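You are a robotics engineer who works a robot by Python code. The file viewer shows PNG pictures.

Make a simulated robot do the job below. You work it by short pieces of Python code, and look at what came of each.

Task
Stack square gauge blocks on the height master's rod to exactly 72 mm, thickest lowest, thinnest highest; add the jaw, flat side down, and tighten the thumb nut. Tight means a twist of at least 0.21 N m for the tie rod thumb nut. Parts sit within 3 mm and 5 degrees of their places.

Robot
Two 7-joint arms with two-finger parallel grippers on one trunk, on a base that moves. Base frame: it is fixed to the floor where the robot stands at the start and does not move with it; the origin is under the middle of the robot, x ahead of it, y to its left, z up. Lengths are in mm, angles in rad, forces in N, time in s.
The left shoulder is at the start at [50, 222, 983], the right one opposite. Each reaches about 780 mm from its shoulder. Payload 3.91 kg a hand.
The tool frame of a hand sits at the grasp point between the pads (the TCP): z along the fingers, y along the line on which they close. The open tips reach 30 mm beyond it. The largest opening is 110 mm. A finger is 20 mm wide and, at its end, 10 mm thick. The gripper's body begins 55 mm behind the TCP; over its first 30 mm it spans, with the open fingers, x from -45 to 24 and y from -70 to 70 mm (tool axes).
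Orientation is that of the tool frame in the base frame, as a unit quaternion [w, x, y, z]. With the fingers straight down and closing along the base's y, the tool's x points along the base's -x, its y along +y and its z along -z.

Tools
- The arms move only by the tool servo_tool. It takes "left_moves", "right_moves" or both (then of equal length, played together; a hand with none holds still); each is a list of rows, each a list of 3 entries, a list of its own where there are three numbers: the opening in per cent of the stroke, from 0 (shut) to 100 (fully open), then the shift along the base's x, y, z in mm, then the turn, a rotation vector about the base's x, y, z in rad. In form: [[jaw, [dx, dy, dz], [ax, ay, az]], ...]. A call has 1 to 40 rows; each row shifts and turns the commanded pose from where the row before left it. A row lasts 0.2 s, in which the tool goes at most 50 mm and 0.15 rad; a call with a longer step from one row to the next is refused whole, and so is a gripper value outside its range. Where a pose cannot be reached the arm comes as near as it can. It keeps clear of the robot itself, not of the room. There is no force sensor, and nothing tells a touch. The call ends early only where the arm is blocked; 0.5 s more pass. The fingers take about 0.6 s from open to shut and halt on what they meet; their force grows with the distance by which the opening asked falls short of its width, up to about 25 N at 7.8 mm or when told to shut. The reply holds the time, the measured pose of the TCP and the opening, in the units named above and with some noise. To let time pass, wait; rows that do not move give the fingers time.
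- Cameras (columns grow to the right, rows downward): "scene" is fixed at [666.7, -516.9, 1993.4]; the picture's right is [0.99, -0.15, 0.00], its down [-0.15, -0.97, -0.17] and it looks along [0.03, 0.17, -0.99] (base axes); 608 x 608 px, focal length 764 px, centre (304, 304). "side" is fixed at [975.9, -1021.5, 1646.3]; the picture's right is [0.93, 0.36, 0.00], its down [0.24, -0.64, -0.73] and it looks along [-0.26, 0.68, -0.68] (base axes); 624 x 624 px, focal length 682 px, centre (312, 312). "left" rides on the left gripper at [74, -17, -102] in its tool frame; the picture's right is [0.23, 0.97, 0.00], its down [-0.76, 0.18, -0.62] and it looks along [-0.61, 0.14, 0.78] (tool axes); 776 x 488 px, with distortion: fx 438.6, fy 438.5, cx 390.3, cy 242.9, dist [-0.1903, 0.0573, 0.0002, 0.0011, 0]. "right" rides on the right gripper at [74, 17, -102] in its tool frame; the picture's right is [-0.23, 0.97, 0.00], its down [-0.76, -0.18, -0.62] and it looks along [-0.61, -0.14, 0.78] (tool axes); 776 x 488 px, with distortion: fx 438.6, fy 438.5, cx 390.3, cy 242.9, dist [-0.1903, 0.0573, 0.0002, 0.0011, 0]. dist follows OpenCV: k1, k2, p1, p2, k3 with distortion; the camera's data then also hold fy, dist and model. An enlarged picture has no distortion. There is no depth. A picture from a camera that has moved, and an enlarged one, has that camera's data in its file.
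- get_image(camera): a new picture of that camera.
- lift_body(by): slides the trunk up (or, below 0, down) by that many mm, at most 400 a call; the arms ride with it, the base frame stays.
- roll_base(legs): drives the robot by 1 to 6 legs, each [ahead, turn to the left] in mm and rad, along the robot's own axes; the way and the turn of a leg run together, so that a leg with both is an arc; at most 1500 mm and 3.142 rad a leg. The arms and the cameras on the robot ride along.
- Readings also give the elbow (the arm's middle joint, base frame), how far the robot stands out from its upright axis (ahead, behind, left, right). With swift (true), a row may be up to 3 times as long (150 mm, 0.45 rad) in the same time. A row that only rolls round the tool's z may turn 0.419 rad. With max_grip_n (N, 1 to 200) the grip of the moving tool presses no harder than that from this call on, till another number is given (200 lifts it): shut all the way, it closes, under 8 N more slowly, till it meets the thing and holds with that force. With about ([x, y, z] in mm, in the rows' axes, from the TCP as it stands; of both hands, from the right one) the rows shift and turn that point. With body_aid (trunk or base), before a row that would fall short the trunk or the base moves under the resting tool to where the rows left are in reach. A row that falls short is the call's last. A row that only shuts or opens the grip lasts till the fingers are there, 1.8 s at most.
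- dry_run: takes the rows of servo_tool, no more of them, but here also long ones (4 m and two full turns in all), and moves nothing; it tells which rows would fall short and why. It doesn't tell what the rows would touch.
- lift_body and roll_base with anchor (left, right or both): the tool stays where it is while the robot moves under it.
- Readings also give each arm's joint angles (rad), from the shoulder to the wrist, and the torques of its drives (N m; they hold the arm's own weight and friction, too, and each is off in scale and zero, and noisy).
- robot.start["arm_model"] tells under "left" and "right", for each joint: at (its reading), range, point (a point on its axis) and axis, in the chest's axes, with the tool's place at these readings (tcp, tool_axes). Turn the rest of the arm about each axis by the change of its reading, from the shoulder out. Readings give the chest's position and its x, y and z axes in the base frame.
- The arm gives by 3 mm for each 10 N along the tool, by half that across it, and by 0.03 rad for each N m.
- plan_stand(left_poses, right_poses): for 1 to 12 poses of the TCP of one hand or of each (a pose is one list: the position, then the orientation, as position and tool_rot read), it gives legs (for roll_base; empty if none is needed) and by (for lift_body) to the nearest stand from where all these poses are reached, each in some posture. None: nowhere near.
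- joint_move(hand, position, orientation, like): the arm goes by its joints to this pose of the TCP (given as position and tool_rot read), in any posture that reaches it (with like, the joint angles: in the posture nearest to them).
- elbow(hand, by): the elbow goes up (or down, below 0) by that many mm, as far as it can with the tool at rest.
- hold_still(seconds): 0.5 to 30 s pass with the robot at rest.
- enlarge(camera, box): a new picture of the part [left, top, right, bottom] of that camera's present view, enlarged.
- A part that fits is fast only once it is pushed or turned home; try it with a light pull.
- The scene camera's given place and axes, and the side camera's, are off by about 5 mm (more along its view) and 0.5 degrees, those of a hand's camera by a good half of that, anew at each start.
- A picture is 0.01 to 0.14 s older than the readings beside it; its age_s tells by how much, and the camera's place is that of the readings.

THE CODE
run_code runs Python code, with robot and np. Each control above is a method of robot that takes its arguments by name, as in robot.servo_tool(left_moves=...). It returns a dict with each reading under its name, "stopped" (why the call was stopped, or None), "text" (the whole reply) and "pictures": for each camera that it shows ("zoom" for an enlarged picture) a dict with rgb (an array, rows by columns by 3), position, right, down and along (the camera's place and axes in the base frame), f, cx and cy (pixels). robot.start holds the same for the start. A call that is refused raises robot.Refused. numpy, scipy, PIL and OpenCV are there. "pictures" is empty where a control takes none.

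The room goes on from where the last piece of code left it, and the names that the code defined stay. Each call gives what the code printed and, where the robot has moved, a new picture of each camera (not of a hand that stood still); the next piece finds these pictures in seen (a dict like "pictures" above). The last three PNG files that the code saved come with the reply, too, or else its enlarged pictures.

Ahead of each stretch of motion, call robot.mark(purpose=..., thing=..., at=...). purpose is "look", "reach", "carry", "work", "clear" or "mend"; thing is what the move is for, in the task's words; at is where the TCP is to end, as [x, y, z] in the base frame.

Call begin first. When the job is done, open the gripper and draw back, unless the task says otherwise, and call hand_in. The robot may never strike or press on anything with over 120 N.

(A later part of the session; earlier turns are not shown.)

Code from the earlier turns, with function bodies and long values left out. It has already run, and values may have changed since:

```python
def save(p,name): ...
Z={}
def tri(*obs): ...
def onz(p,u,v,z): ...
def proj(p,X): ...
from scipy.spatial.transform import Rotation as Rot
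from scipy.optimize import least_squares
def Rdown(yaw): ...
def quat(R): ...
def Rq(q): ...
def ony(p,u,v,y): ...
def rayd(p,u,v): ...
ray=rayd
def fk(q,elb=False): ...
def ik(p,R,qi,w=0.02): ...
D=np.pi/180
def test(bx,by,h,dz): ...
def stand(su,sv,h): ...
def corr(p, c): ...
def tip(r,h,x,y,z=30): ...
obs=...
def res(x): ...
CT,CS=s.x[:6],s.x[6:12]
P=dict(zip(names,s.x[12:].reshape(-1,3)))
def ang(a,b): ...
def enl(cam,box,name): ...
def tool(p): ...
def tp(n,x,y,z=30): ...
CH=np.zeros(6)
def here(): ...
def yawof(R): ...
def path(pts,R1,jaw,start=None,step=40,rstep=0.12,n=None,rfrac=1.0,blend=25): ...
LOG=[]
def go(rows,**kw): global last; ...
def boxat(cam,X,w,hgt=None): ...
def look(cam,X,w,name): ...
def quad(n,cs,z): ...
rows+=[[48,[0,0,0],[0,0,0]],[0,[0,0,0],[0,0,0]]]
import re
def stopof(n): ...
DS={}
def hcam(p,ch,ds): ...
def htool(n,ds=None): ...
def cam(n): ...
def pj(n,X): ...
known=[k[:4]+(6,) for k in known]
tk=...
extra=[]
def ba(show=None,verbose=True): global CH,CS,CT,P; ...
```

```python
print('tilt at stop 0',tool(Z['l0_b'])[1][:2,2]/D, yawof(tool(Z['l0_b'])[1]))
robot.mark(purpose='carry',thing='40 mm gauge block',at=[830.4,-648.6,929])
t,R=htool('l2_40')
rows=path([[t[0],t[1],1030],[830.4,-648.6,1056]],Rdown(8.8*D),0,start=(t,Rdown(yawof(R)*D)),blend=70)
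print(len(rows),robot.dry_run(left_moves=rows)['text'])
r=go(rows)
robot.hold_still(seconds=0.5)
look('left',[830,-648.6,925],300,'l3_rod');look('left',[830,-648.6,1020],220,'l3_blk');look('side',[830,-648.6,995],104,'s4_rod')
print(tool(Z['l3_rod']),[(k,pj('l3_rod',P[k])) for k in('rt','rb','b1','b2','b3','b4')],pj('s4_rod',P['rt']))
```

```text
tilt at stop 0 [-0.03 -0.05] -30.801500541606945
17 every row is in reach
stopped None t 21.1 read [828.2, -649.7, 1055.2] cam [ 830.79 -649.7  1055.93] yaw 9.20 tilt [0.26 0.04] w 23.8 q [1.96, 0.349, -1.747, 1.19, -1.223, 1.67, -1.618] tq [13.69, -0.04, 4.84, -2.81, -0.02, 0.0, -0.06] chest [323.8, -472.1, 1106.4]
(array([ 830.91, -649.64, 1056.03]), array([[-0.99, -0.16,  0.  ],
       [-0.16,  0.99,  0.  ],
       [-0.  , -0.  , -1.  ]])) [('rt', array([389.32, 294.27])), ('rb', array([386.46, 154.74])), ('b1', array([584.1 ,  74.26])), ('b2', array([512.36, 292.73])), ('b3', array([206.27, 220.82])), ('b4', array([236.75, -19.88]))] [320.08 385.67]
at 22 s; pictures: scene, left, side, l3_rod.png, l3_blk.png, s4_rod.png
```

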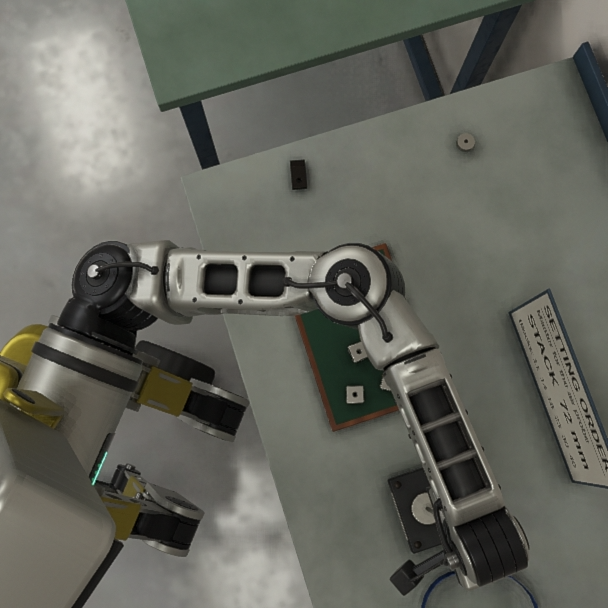

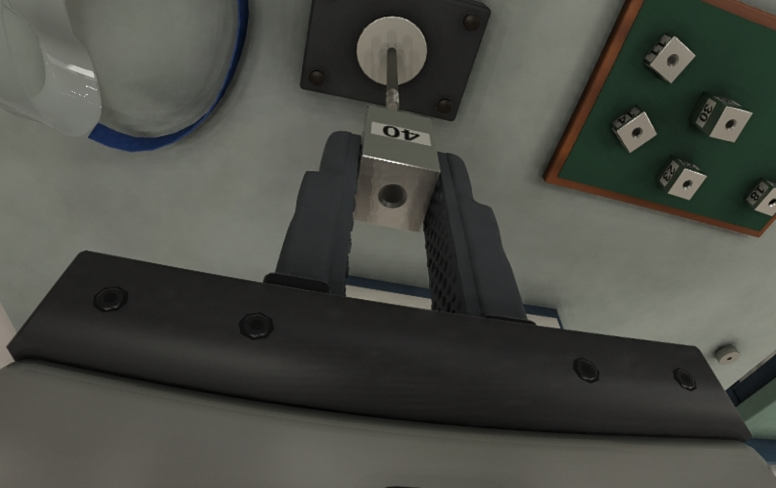

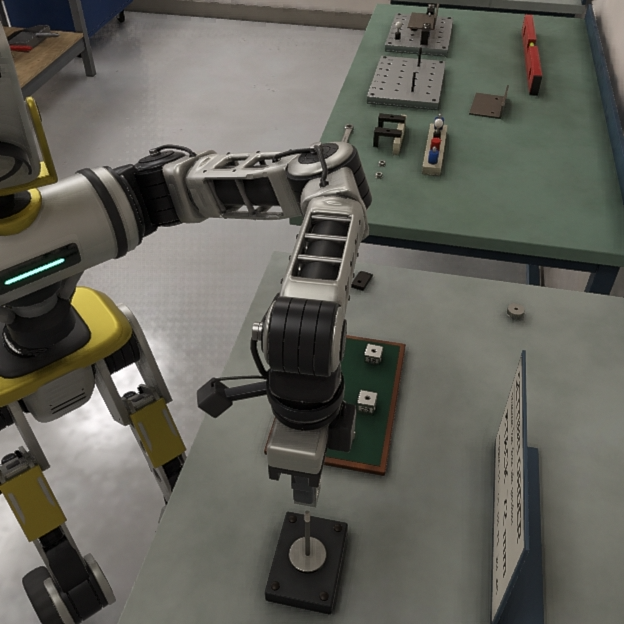

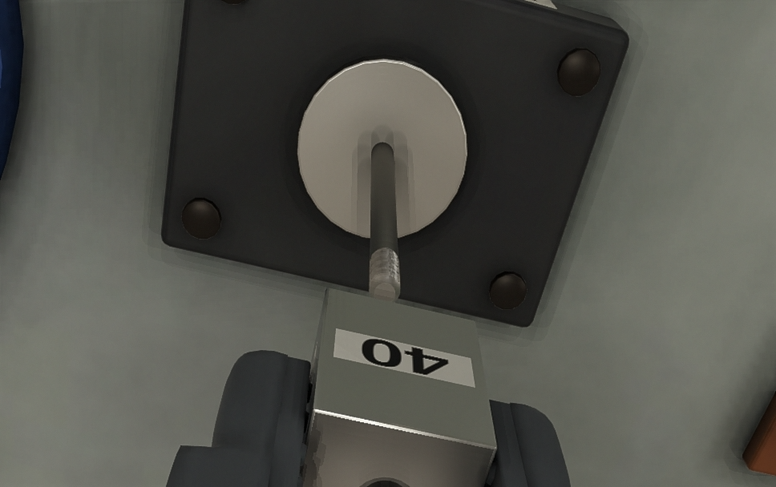

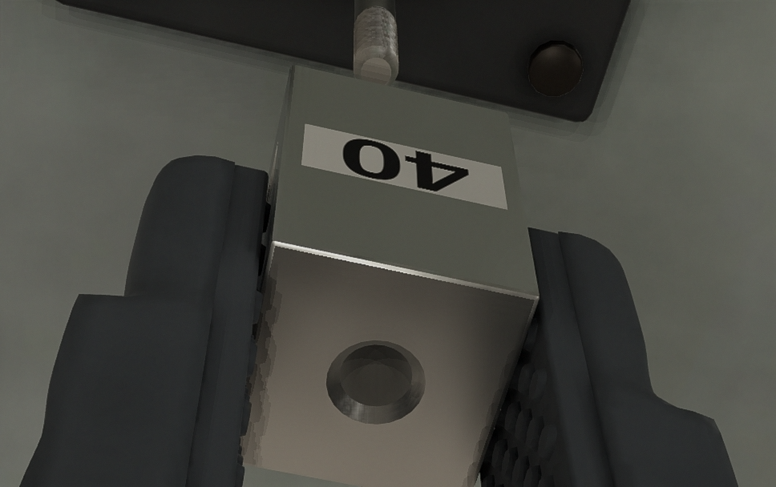

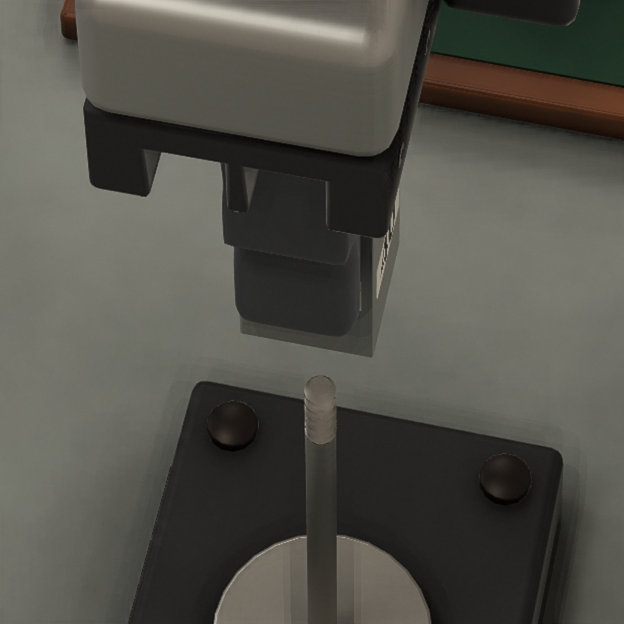

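```python
look('left',(P['11']+P['23'])/2,240,'l3_tray');print([(k,pj('l3_tray',P[k])) for k in('11','14','23','30','18')])
look('side',[830,-648.6,995],60,'s4_z');print(pj('s4_z',P['rt']))
look('left',[830,-648.6,968],130,'l3_z');print(pj('l3_z',P['rt']))
```

```text
[('11', array([432.46,  63.81])), ('14', array([302.83, 283.95])), ('23', array([456.8 , 424.01])), ('30', array([612.78, 243.74])), ('18', array([751.18, 468.24]))]
[326.01 439.7 ]
[391.29 270.03]
at 22 s; pictures: l3_tray.png, s4_z.png, l3_z.png
```

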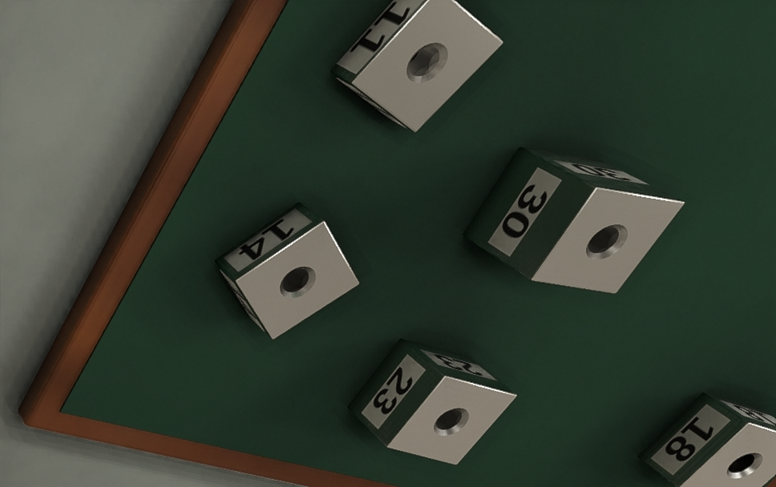

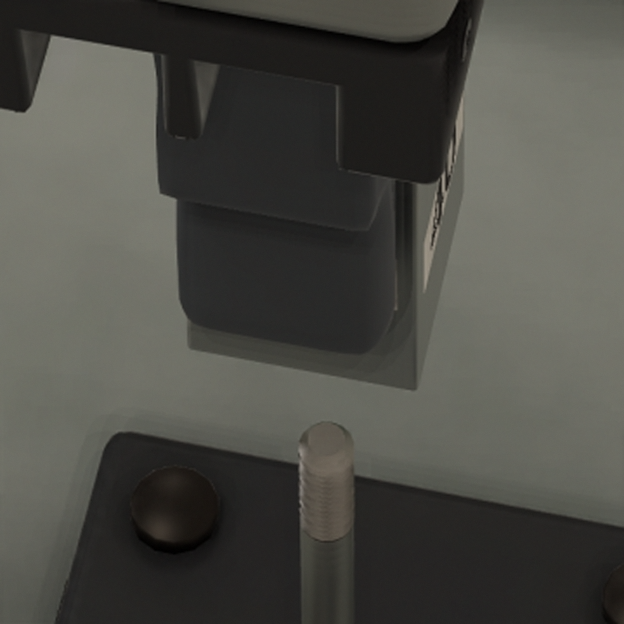

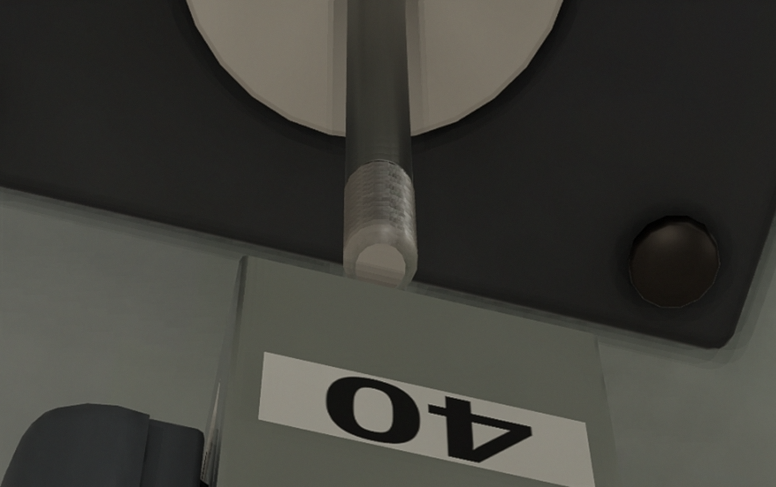

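```python
for k,uv in {'11':(427,62.5),'14':(297.5,281.5),'23':(451,421.5),'30':(606.5,241.5),'18':(745,465.5)}.items():obs[k].append(('l3_tray',)+uv)
obs['rt']+=[('l3_z',380.5,266,2),('s4_z',326,439,2)]
obs['b1'].append(('l3_rod',579,72,2));obs['b2']+=[('l3_z',674,261,4)];obs['b3'].append(('l3_rod',201.5,218,2))
def circ(n,pts,z):
    c=np.array([onz(cam(n),u,v,z)[:2] for u,v in pts]);A=np.c_[2*c,np.ones(len(c))];s=np.linalg.lstsq(A,(c**2).sum(1),rcond=None)[0]
    return np.r_[s[:2],z],np.sqrt(s[2]+s[0]**2+s[1]**2)
c,rad=circ('l3_rod',[(298,150),(467,149),(383,59),(383,240)],P['rb'][2]);print(c,rad,pj('l3_rod',c))
obs['rb'].append(('l3_rod',)+tuple(pj('l3_rod',c))+(1.5,))
ba(show=['rt','rb','18','14'])
def fitblock(pts,x0,tilt_sd=0.02,yaw0=8.8):
    def res(x):
        R=Rot.from_rotvec([x[3],x[4],0]).as_matrix()@Rot.from_euler('z',x[5]).as_matrix();r=[]
        for n,l,u,v,sg in pts:r+=list((pj(n,x[:3]+R@l)-[u,v])/sg)
        return np.r_[r,x[3:5]/tilt_sd]
    s=least_squares(res,np.r_[x0,0,0,yaw0*D]);sd=np.sqrt(np.diag(np.linalg.inv(s.jac.T@s.jac)))
    print('bottom centre',s.x[:3],'rot',s.x[3:]/D,'sd',sd[:3],sd[3:]/D,'res',np.round(s.fun[:-2],1),'minus rod tip',s.x[:3]-P['rt'])
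    return s.x
h=11.95
xb=fitblock([('l3_blk',(-h,-h,39.85),273,242,2),('l3_blk',(-h,h,39.85),540,297,2),('l3_blk',(0,0,40),376,381,1.5),('l3_z',(-h,-h,0.1),242,256,3),('l3_z',(-h,h,0.1),597,340,4),
('s4_z',(-h,-h,0.1),187,348,2),('s4_z',(h,-h,0.1),417,390,2),('s4_z',(h,h,0.1),463,190,3)],[830,-648,1002])
t,R=htool('l3_rod');print(t,yawof(R),R[:2,2]/D,'in tool',R.T@(xb[:3]-t))
```

```text
[ 830.66 -649.57  876.37] 22.006375032751194 [382.49 154.26]
cost 21.3 CH [-0.8   1.57  1.36] [-0.12  0.1   0.05] CS [3.18 1.25 0.41] [ 0.27 -0.08  0.01]
stop 0 [ 0.01 -0.18 -0.57] [ 0.11 -0.01 -0.  ] sd [0.63 0.63 0.61] [0.12 0.13 0.11]
stop 1 [ 0.57 -0.17  0.82] [ 0.01 -0.09 -0.06] sd [0.49 0.53 0.59] [0.15 0.18 0.12]
stop 2 [-0.87  0.02  0.06] [ 0.02 -0.01 -0.09] sd [0.56 0.54 0.66] [0.18 0.22 0.16]
stop 3 [-0.09  0.39  0.22] [ 0.11 -0.01  0.01] sd [0.62 0.6  0.63] [0.13 0.15 0.11]
18 [ 805.25 -298.8   877.76] [0.58 0.58 0.72]
14 [ 810.72 -461.36  873.77] [0.59 0.52 0.72]
rt [ 830.49 -648.86  970.65] [0.64 0.58 0.77]
rb [ 830.5  -648.86  876.15] [0.65 0.59 0.94]
[('t_rf', 'known', [2.9, 10.6])]
bottom centre [ 830.94 -649.04 1004.27] rot [ 0.31 -0.21  8.83] sd [0.12 0.15 0.28] [0.21 0.29 0.34] res [-0.5 -1.3  0.6 -0.2  0.1  1.8 -0.  -0.7 -0.1 -1.1  0.5 -0.2  0.2  0.4
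  0.5 -0.2] minus rod tip [ 0.45 -0.18 33.62]
[ 830.81 -649.26 1056.25] 9.181872762268217 [0.27 0.14] in tool [ 0.1   0.11 51.99]
at 22 s; pictures: none, as the robot has not moved
```

```python
def rel(d,rv=(0,0,0),jaw=0,n=4):
    t=np.linspace(0,1,n+1);f=np.diff(3*t*t-2*t**3)
    return [[jaw,(np.array(d,float)*k).tolist(),(np.array(rv,float)*k).tolist()] for k in f]
r=go(rel([-0.45,0.2,-30.5],[-0.2*D,0.25*D,-0.2*D],0,5),about=[0,0,-52])
look('left',[830,-648.6,925],300,'l4_rod');look('side',[830,-648.6,975],60,'s5_z');look('left',(P['11']+P['23'])/2,240,'l4_tray')
print([(k,pj('l4_rod',P[k])) for k in('rt','rb','b1','b2','b3','b4')],pj('s5_z',P['rt']))
print([(k,pj('l4_tray',P[k])) for k in('11','14','23','30','18')])
```

```text
stopped None t 23.0 read [830.1, -648.0, 1025.2] cam [ 830.12 -647.29 1023.99] yaw 8.81 tilt [-0.34 -0.19] w 23.8 q [1.908, 0.374, -1.761, 1.237, -1.25, 1.613, -1.609] tq [12.66, 0.38, 4.99, -3.36, 0.03, -0.03, -0.06] chest [323.8, -472.1, 1106.4]
[('rt', array([386.93, 362.37])), ('rb', array([388.23, 190.32])), ('b1', array([604.08, 101.76])), ('b2', array([526.85, 335.28])), ('b3', array([192.81, 261.09])), ('b4', array([221.05,   2.69]))] [326.02 345.83]
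[('11', array([503.49,  43.79])), ('14', array([356.26, 280.82])), ('23', array([523.6 , 429.65])), ('30', array([703.38, 239.03])), ('18', array([842.81, 473.14]))]
at 23 s; pictures: scene, left, side, l4_rod.png, s5_z.png, l4_tray.png
```

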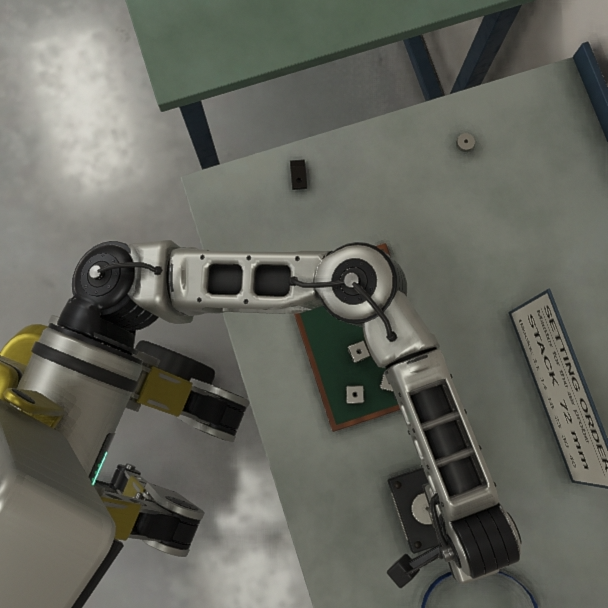

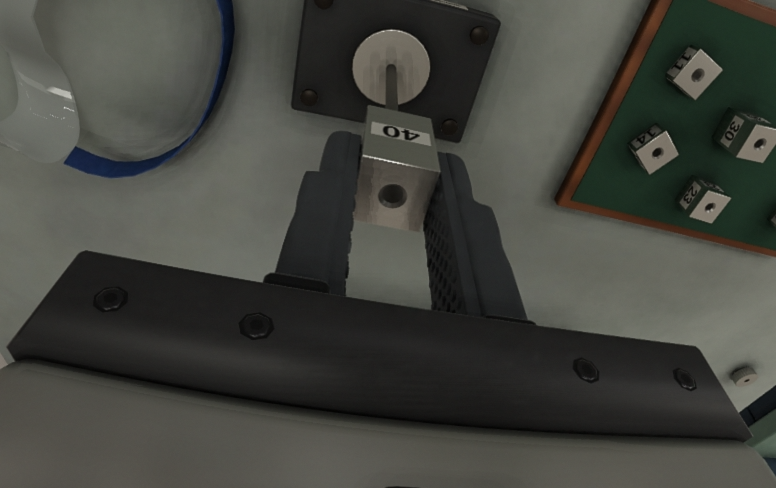

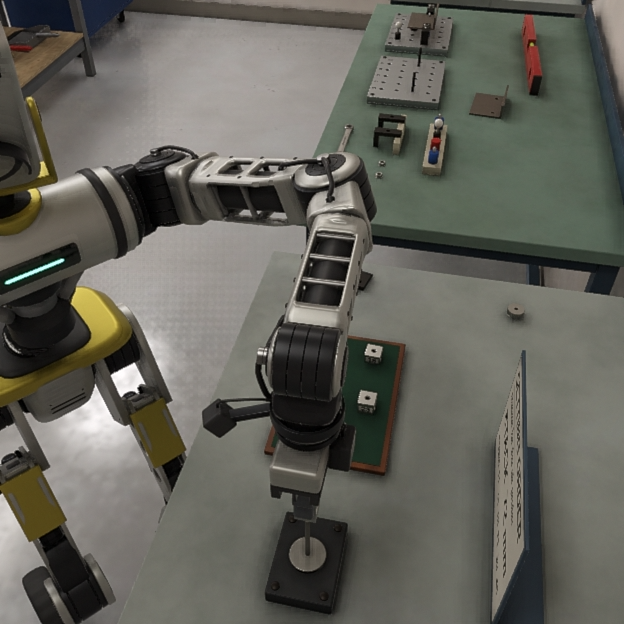

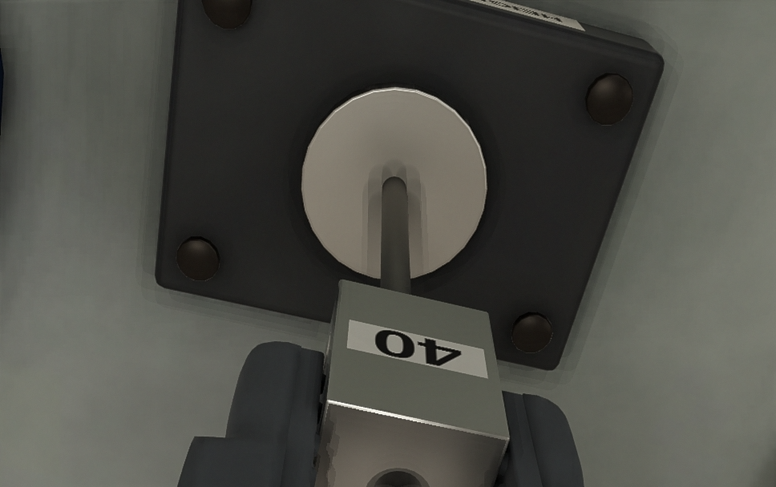

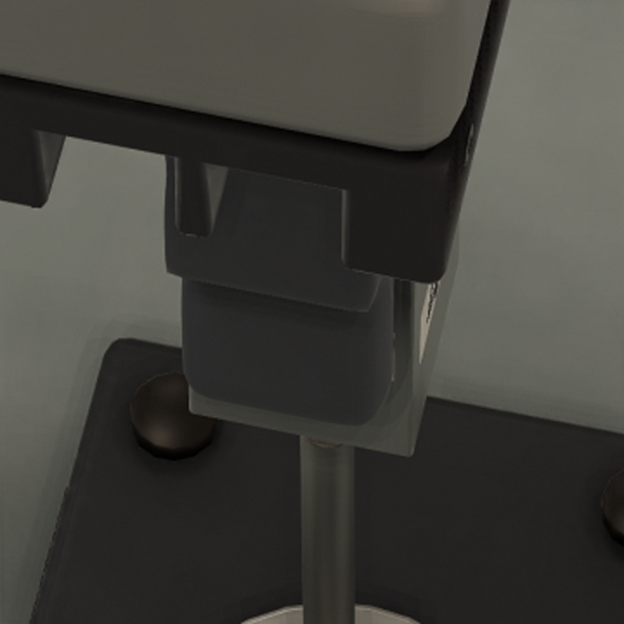

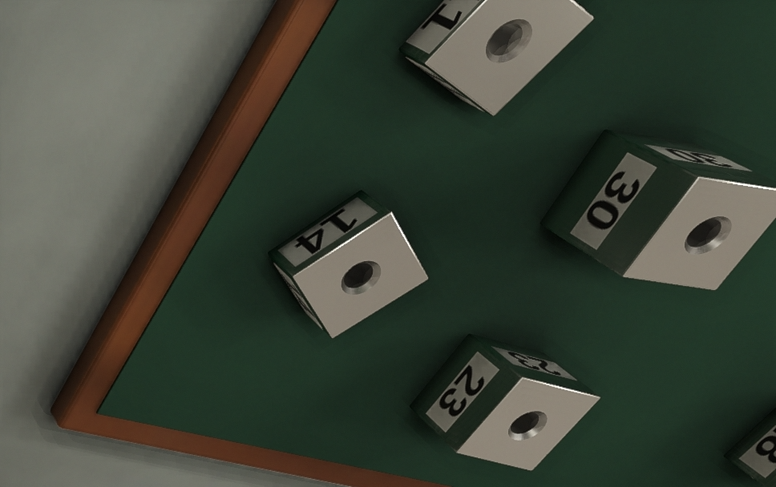

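```python
def fitstop(k,pts,toolpts=()):
    """pose correction of stop k from landmarks (picture, world point, u, v, sigma) and tool points seen by a fixed camera"""
    def res(x):
        r=list(x[:3]/0.9)+list(x[3:]/0.004)
        for n,X,u,v,sg in pts:r+=list((proj(hcam(Z[n],CH,x),P[X] if isinstance(X,str) else X)-[u,v])/sg)
        for n,hn,xyz,u,v,sg in toolpts:
            t,R=htool(hn,x);r+=list((pj(n,t+R@xyz)-[u,v])/sg)
        return np.array(r)
    s=least_squares(res,np.zeros(6),x_scale=[1,1,1,.001,.001,.001]);DS[str(k)]=s.x;sd=np.sqrt(np.diag(np.linalg.inv(s.jac.T@s.jac)))
    t,R=htool(pts[0][0]);print('stop',k,s.x[:3],s.x[3:]/D,'sd',sd[:3],sd[3:]/D,'res',np.round(s.fun[6:],1),'\n tool',t,'yaw %.2f'%yawof(R),'tilt',R[:2,2]/D)
    return t,R
c,rad=circ('l4_rod',[(301.5,184),(487,184),(394,87),(394,281)],P['rb'][2])
t,R=fitstop(4,[('l4_rod','rb',*pj('l4_rod',c),1),('l4_rod','b1',609.5,99,2),('l4_rod','b2',532,332.5,2),('l4_rod','b3',197.5,258,2),
('l4_tray','11',508.5,40.5,1),('l4_tray','14',361,277.5,1),('l4_tray','23',527.5,426,1),('l4_tray','30',708,235,1)])
print('bottom by tool',t+R@[0.1,0.11,51.99]-P['rt'])
xb=fitblock([('l4_rod',(-h,-h,39.85),328,402,2),('l4_rod',(-h,h,39.85),509,438,2),('l4_rod',(-h,-h,0.1),339,280,2),('l4_rod',(-h,h,0.1),489,312,2),
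('s5_z',(-h,-h,0.1),189,413,2),('s5_z',(h,-h,0.1),413,456,2),('s5_z',(h,h,0.1),459,258,3)],[830,-648,972])
```

```text
stop 4 [ 0.47 -1.27  0.62] [ 0.06 -0.08 -0.08] sd [0.49 0.34 0.52] [0.12 0.16 0.06] res [-0.6 -1.  -0.1  0.4 -0.1  0.3  0.4  0.8 -0.1 -0.  -0.1  0.1  0.4  0.
  0.   0.3] 
 tool [ 830.59 -648.56 1024.62] yaw 8.73 tilt [-0.26 -0.13]
bottom by tool [-0.25  0.28  1.98]
bottom centre [ 830.32 -648.53  972.2 ] rot [-0.22  0.69  8.96] sd [0.14 0.2  0.37] [0.33 0.39 0.42] res [-0.7 -0.3  0.8  0.2  0.1 -0.4 -0.6 -0.1  0.6 -0.5 -0.   0.1 -0.2  0.1] minus rod tip [-0.17  0.33  1.55]
at 23 s; pictures: none, as the robot has not moved
```

```python
rows=[[0,[0.1,-0.15,-2],[0.05*D,-0.08*D,0]],[0,[0.1,-0.15,-2.5],[0.05*D,-0.08*D,0]]]+[[0,[0,0,-d],[0,0,0]] for d in(3,4,5,4,2)]
r=go(rows,about=[0,0,-52])
look('left',np.array(r['left_position'])+[0,0,-35],260,'l5_blk');look('side',[830,-648.6,955],70,'s6_z')
t,R=htool('l5_blk');print(pj('l5_blk',t+R@[0.1,0.11,11.99]))
```

```text
stopped None t 25.2 read [829.8, -648.3, 1002.0] cam [ 829.96 -649.33 1001.51] yaw 8.88 tilt [ 0.15 -0.15] w 23.8 q [1.888, 0.377, -1.799, 1.269, -1.262, 1.557, -1.593] tq [13.44, -0.87, 5.58, -3.39, 0.16, -0.52, -0.02] chest [323.9, -471.9, 1107.3]
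[381.93 352.16]
at 25 s; pictures: scene, left, side, l5_blk.png, s6_z.png
```

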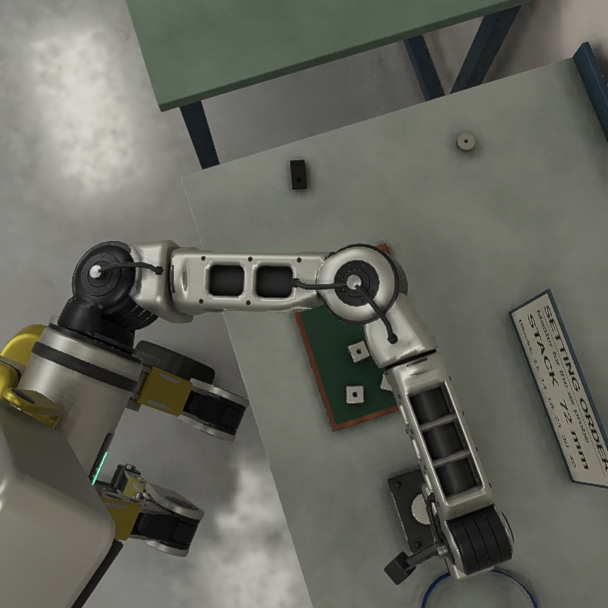

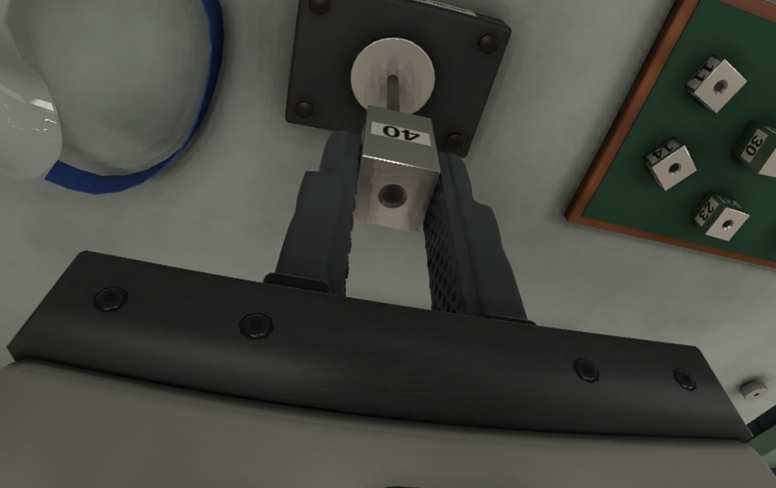

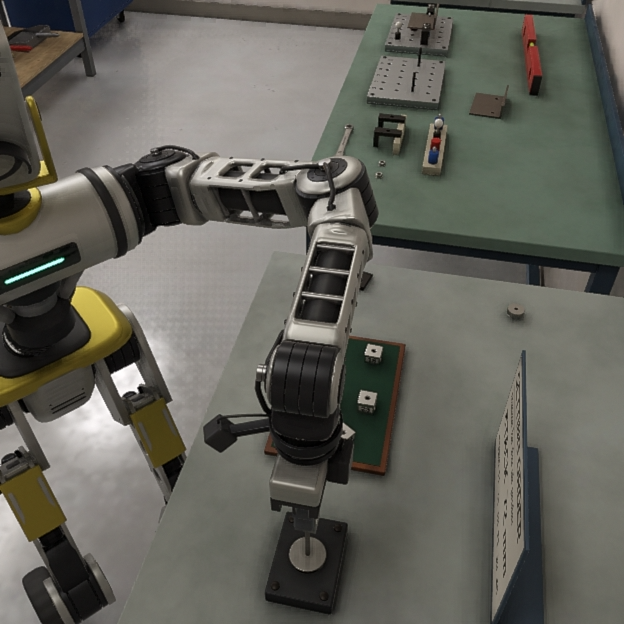

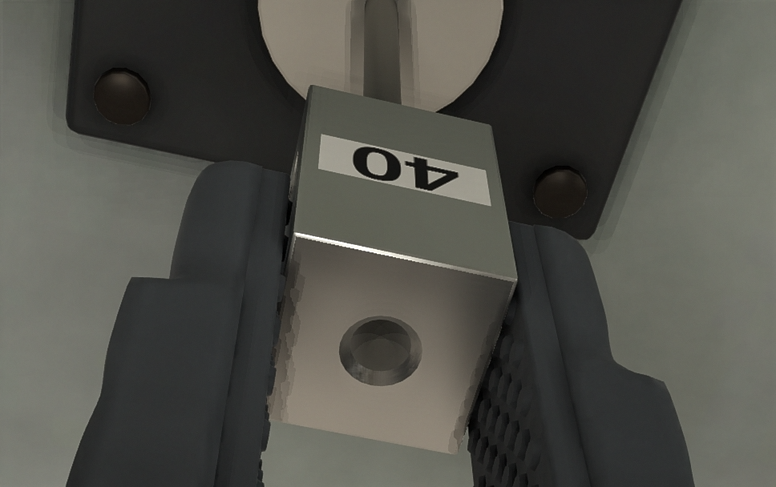

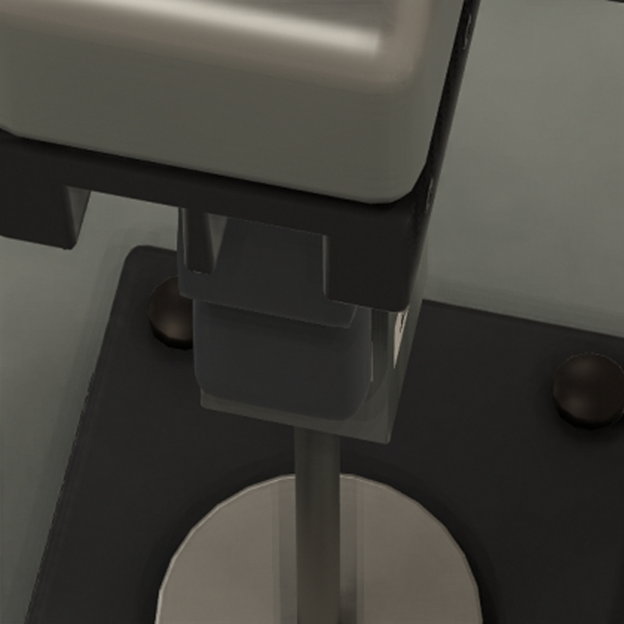

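```python
rows=[[0,[0,0,-d],[0,0,0]] for d in(3,7,10,12,12,11,8,5,3,2,1.2)]
r=go(rows)
look('left',np.array(r['left_position'])+[0,0,-35],260,'l6_blk');look('side',[830,-648.6,895],70,'s7_z')
t,R=htool('l6_blk');print(pj('l6_blk',t+R@[0.1,0.11,11.99]))
Rb=Rot.from_euler('z',8.8*D).as_matrix()
print([pj('s7_z',P['rb']+Rb@[x,y,0]) for x,y in[(-h,-h),(h,-h),(h,h)]])
```

```text
stopped None t 27.6 read [828.6, -650.2, 929.4] cam [ 829.68 -650.36  930.37] yaw 8.87 tilt [ 0.16 -0.05] w 23.8 q [1.766, 0.387, -1.845, 1.314, -1.347, 1.428, -1.564] tq [12.57, -1.64, 5.78, -2.15, 0.14, -1.16, 0.02] chest [323.1, -471.3, 1106.4]
[385.11 366.52]
[array([212.51, 450.13]), array([387.9 , 485.94]), array([424.3 , 321.56])]
at 28 s; pictures: scene, left, side, l6_blk.png, s7_z.png
```

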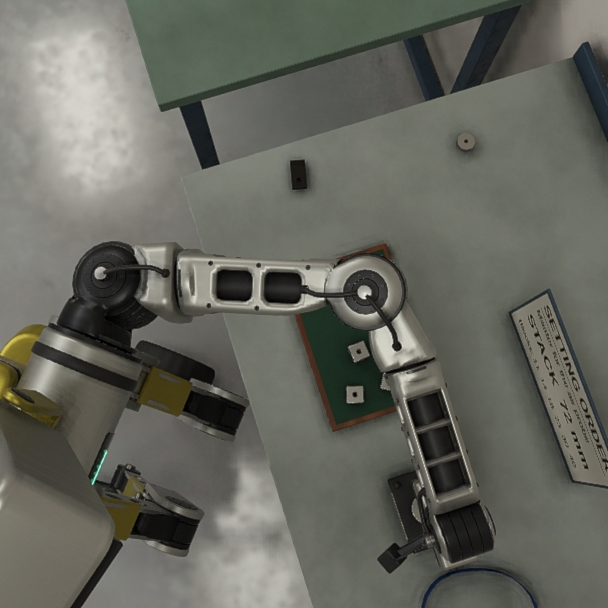

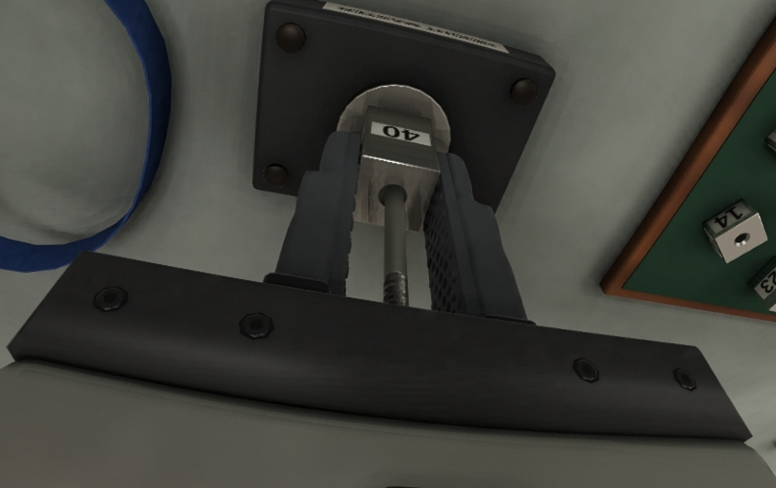

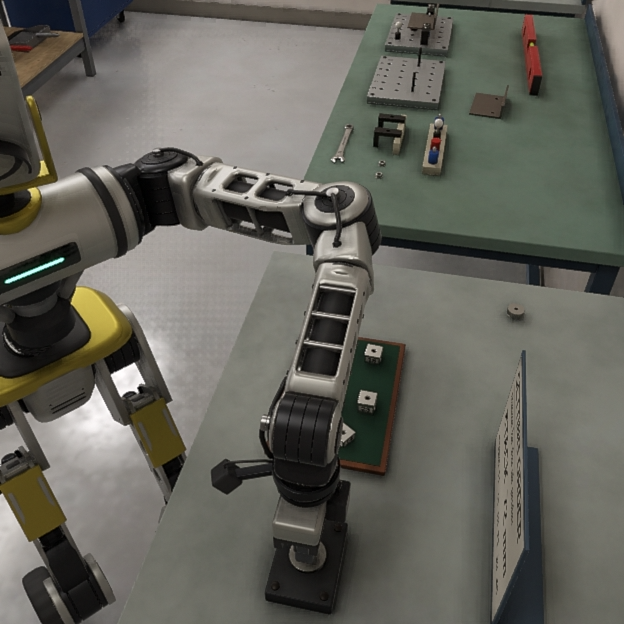

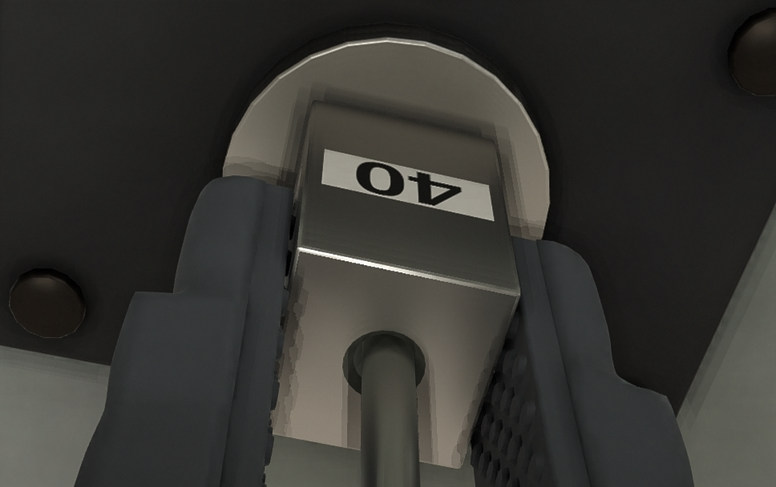

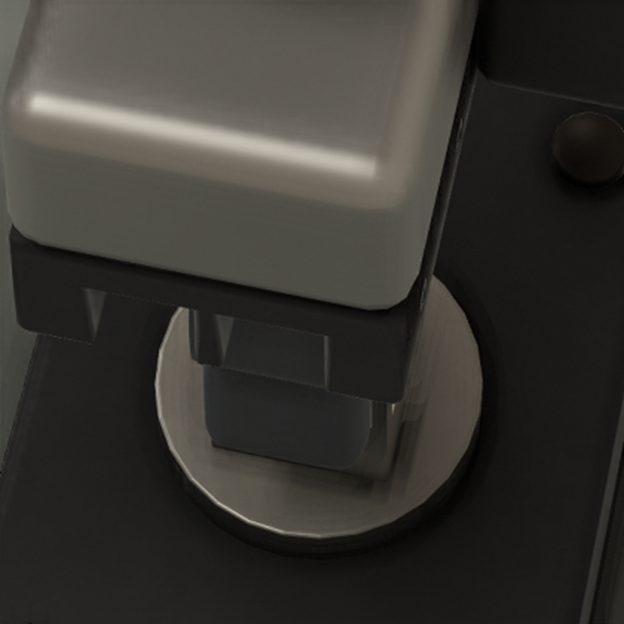

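```python
r=go([[0,[0,0,-1.0],[0,0,0]],[0,[0,0,-0.7],[0,0,0]]])
look('side',[830,-648.6,895],70,'s8_z')
robot.mark(purpose='clear',thing='40 mm gauge block',at=[830,-649,1020])
r=go([[40,[0,0,0],[0,0,0]]])
robot.mark(purpose='reach',thing='18 mm gauge block',at=[805.3,-298.8,893])
t,R=here()
rows=path([[t[0],t[1],1050],[805.25,-298.8,1000],[805.25,-298.8,925]],Rdown(5.8*D),40,start=(t,Rdown(8.8*D)),blend=35)
print(len(rows),robot.dry_run(left_moves=rows)['text'])
r=go(rows)
look('left',P['18'],260,'l7_18');look('side',[830,-648.6,915],104,'s9_z')
print(pj('l7_18',P['18']),[pj('s9_z',P['rb']+Rb@[x,y,z]) for z in(0,40) for x,y in[(-h,-h),(h,-h),(h,h)]])
```

```text
stopped None t 28.1 read [828.6, -650.2, 929.4] cam [ 829.64 -650.42  930.32] yaw 8.86 tilt [ 0.13 -0.08] w 23.8 q [1.766, 0.387, -1.845, 1.311, -1.347, 1.428, -1.567] tq [12.14, -1.71, 5.31, -2.84, -0.16, -1.36, -0.01] chest [322.9, -472.3, 1106.7]
stopped None t 29.4 read [829.7, -650.5, 926.6] cam [ 830.67 -650.77  926.61] yaw 8.85 tilt [ 0.15 -0.15] w 43.8 q [1.761, 0.386, -1.847, 1.307, -1.349, 1.422, -1.567] tq [13.41, 0.75, 4.71, -2.05, 0.0, -0.03, 0.0] chest [322.1, -472.3, 1106.4]
20 every row is in reach
stopped None t 33.9 read [805.2, -297.5, 922.8] cam [ 806.37 -296.21  923.28] yaw 5.75 tilt [-0.09 -0.28] w 43.8 q [1.904, 1.604, -1.868, 2.103, -1.557, 1.606, -2.002] tq [3.66, -2.6, 4.53, -1.34, -0.01, -0.07, -0.01] chest [322.1, -472.4, 1105.9]
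[392.4  256.67] [array([245.01, 458.95]), array([363.07, 483.05]), array([387.57, 372.41]), array([241.41, 358.02]), array([363.57, 382.49]), array([388.89, 270.23])]
at 34 s; pictures: scene, left, side, s8_z.png, l7_18.png, s9_z.png
```

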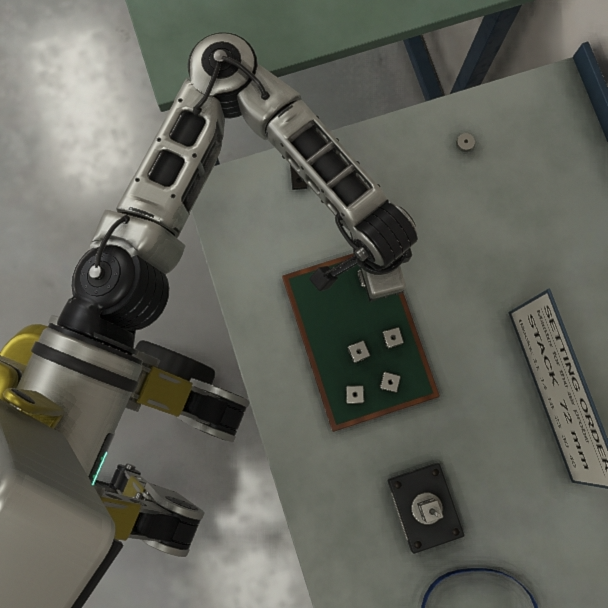

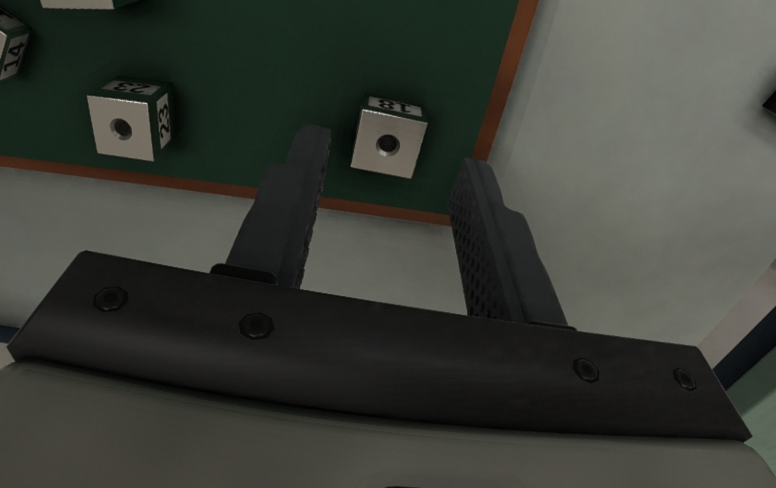

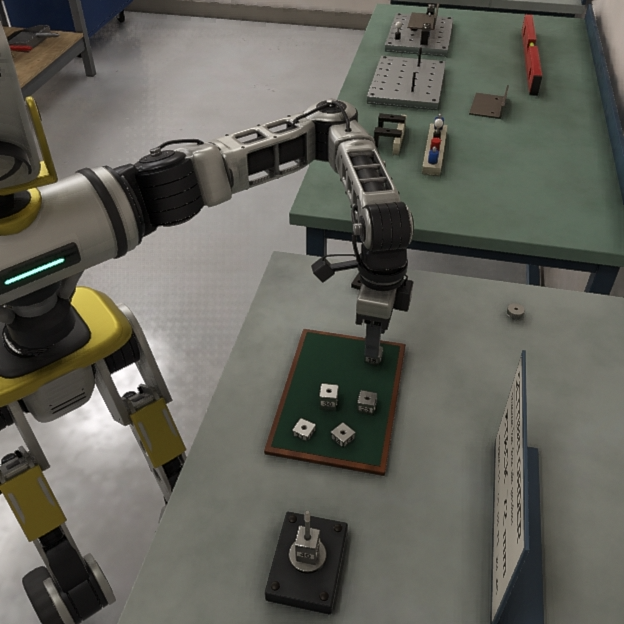

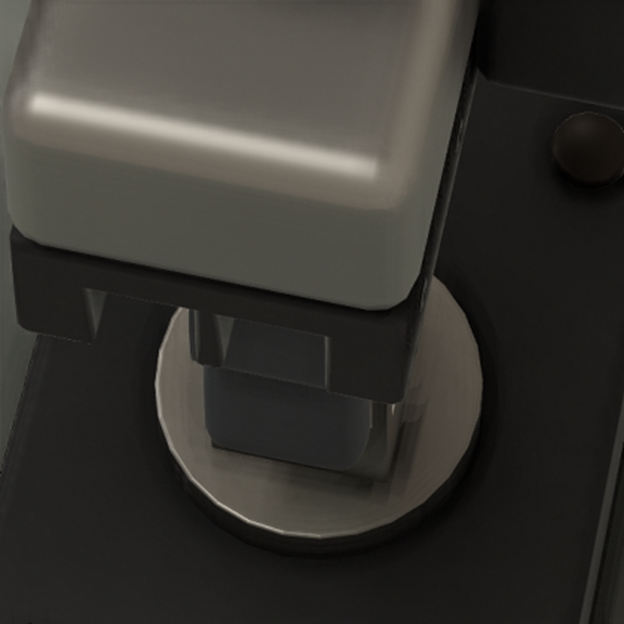

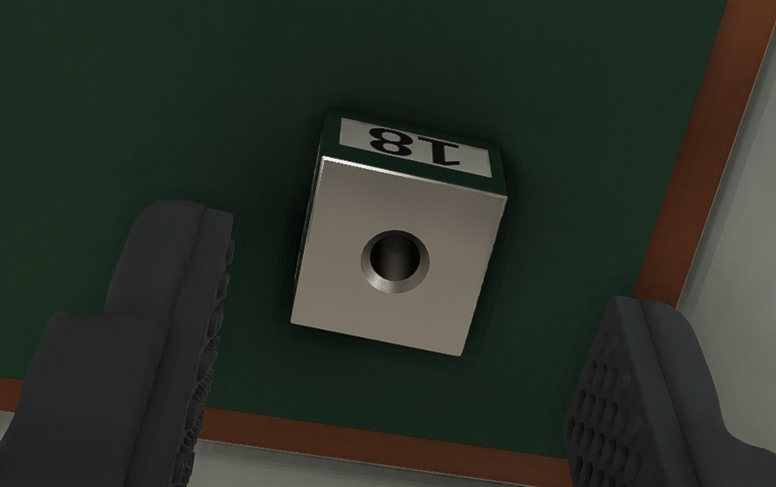

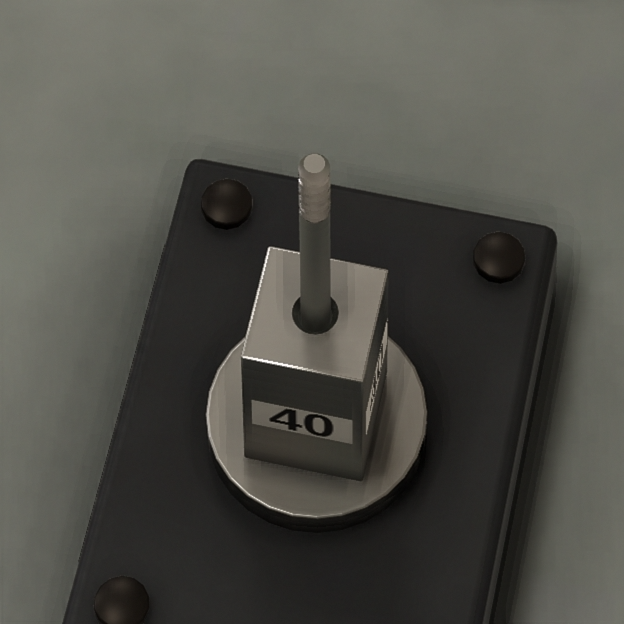

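```python
look('left',P['23'],200,'l7_23');print(pj('l7_23',P['23']))
quad('l7_18',[(322,156),(508,196),(462,356),(290,322)],P['18'][2])
```

```text
[420.26 262.99]
l7_18 [[96.2, 23.8], [6.2, 23.6], [-83.9, 24.0], [-174.2, 23.6]] [ 805.75 -298.21  877.76]
at 34 s; pictures: l7_23.png
```

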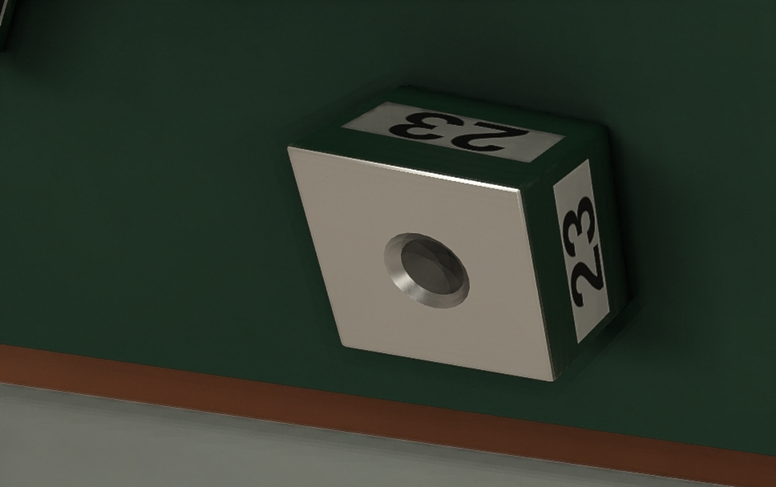

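```python
t,R=fitstop(7,[('l7_18','18',395,261.5,1),('l7_23','23',427.5,270.5,1.5)])
robot.mark(purpose='reach',thing='18 mm gauge block',at=[805.3,-298.8,893])
rows=path([[P['18'][0],P['18'][1],905],[P['18'][0],P['18'][1],893]],Rdown(6.0*D),40,start=(t,Rdown(yawof(R)*D)),n=4,rfrac=0.7)
rows+=[[40,[0,0,0],[0,0,0]],[0,[0,0,0],[0,0,0]]]
r=go(rows)
look('left',P['18'],260,'l8_18');print(pj('l8_18',P['18']))
```

```text
stop 7 [-0.58 -0.55  0.14] [-0.03  0.03 -0.1 ] sd [0.26 0.22 0.39] [0.2  0.23 0.13] res [ 0.   0.  -0.1 -0.2] 
 tool [ 805.79 -296.76  923.42] yaw 5.65 tilt [-0.11 -0.3 ]
stopped None t 35.7 read [805.2, -300.7, 893.5] cam [ 804.89 -298.93  891.37] yaw 6.30 tilt [-0.17 -0.28] w 23.5 q [1.836, 1.593, -1.911, 2.103, -1.611, 1.506, -1.983] tq [3.98, -2.58, 4.96, -0.67, 0.04, 0.07, -0.03] chest [322.1, -472.4, 1105.9]
[390.52 250.71]
at 36 s; pictures: scene, left, side, l8_18.png
```

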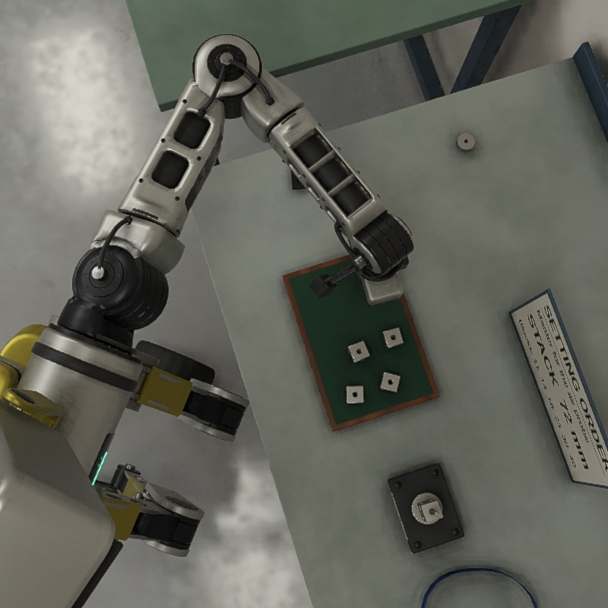

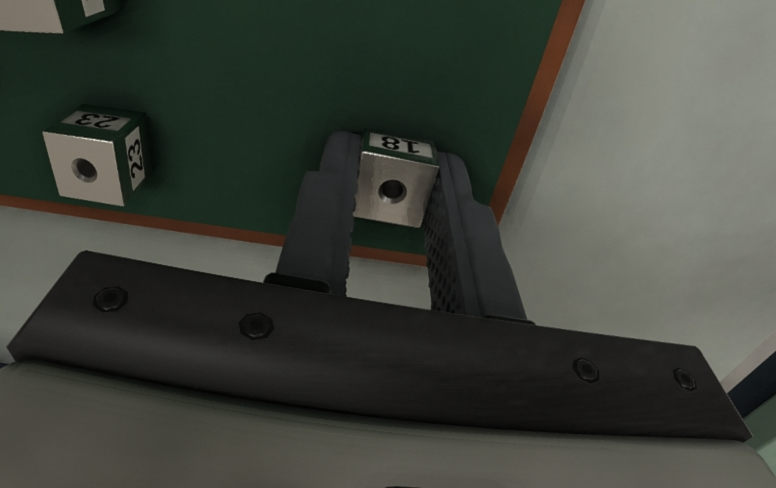

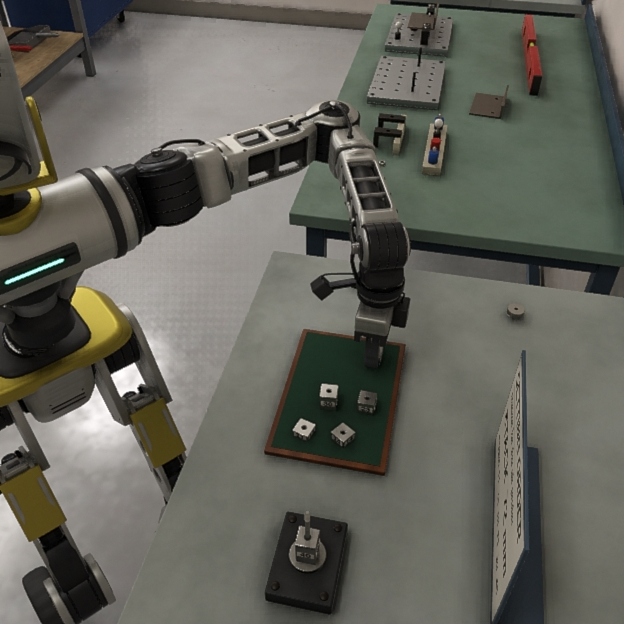

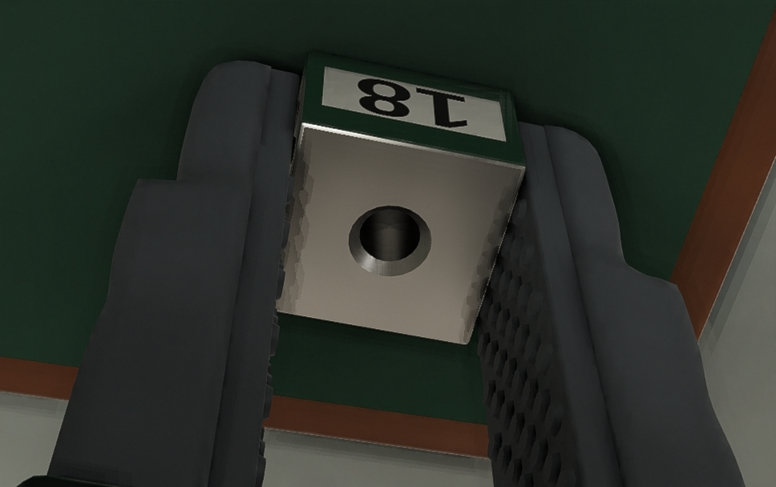

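```python
def intool(n,u,v,z):
    t,R=htool(n);o,d=ray(cam(n),u,v);o=R.T@(o-t);d=R.T@d;return o+d*(z-o[2])/d[2]
print(intool('l8_18',390,240.5,15.0))
robot.mark(purpose='carry',thing='18 mm gauge block',at=[830.5,-648.9,949.5])
t=np.array([805.2,-299.0,892.7])
rows=path([[t[0],t[1],985],[830.5,-648.9,1040],[830.5,-648.9,1013]],Rdown(8.8*D),0,start=(t,Rdown(6.1*D)),blend=50)
print(len(rows),robot.dry_run(left_moves=rows)['text'])
r=go(rows)
look('left',[830,-648.6,945],320,'l9_rod');look('side',[830,-648.6,975],70,'s10_z');look('left',(P['11']+P['23'])/2,240,'l9_tray')
print([(k,pj('l9_rod',P[k])) for k in('rt','rb','b1','b2','b3','b4')],pj('s10_z',P['rt']))
print([(k,pj('l9_tray',P[k])) for k in('11','14','23','30')])
```

```text
[-0.02  0.01 15.  ]
17 every row is in reach
stopped None t 39.6 read [828.0, -649.2, 1015.8] cam [ 828.75 -649.61 1015.42] yaw 8.84 tilt [-0.03 -0.28] w 23.5 q [1.911, 0.375, -1.794, 1.258, -1.243, 1.574, -1.602] tq [12.52, 0.27, 4.64, -2.92, -0.04, 0.01, -0.01] chest [324.1, -472.1, 1106.0]
[('rt', array([387.53, 326.63])), ('rb', array([386.78, 144.99])), ('b1', array([600.37,  58.6 ])), ('b2', array([522.16, 285.78])), ('b3', array([194.04, 213.17])), ('b4', array([222.56, -38.88]))] [324.03 341.01]
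[('11', array([537.79,  41.04])), ('14', array([382.17, 281.06])), ('23', array([551.57, 432.24])), ('30', array([741.38, 241.44]))]
at 40 s; pictures: scene, left, side, l9_rod.png, s10_z.png, l9_tray.png
```

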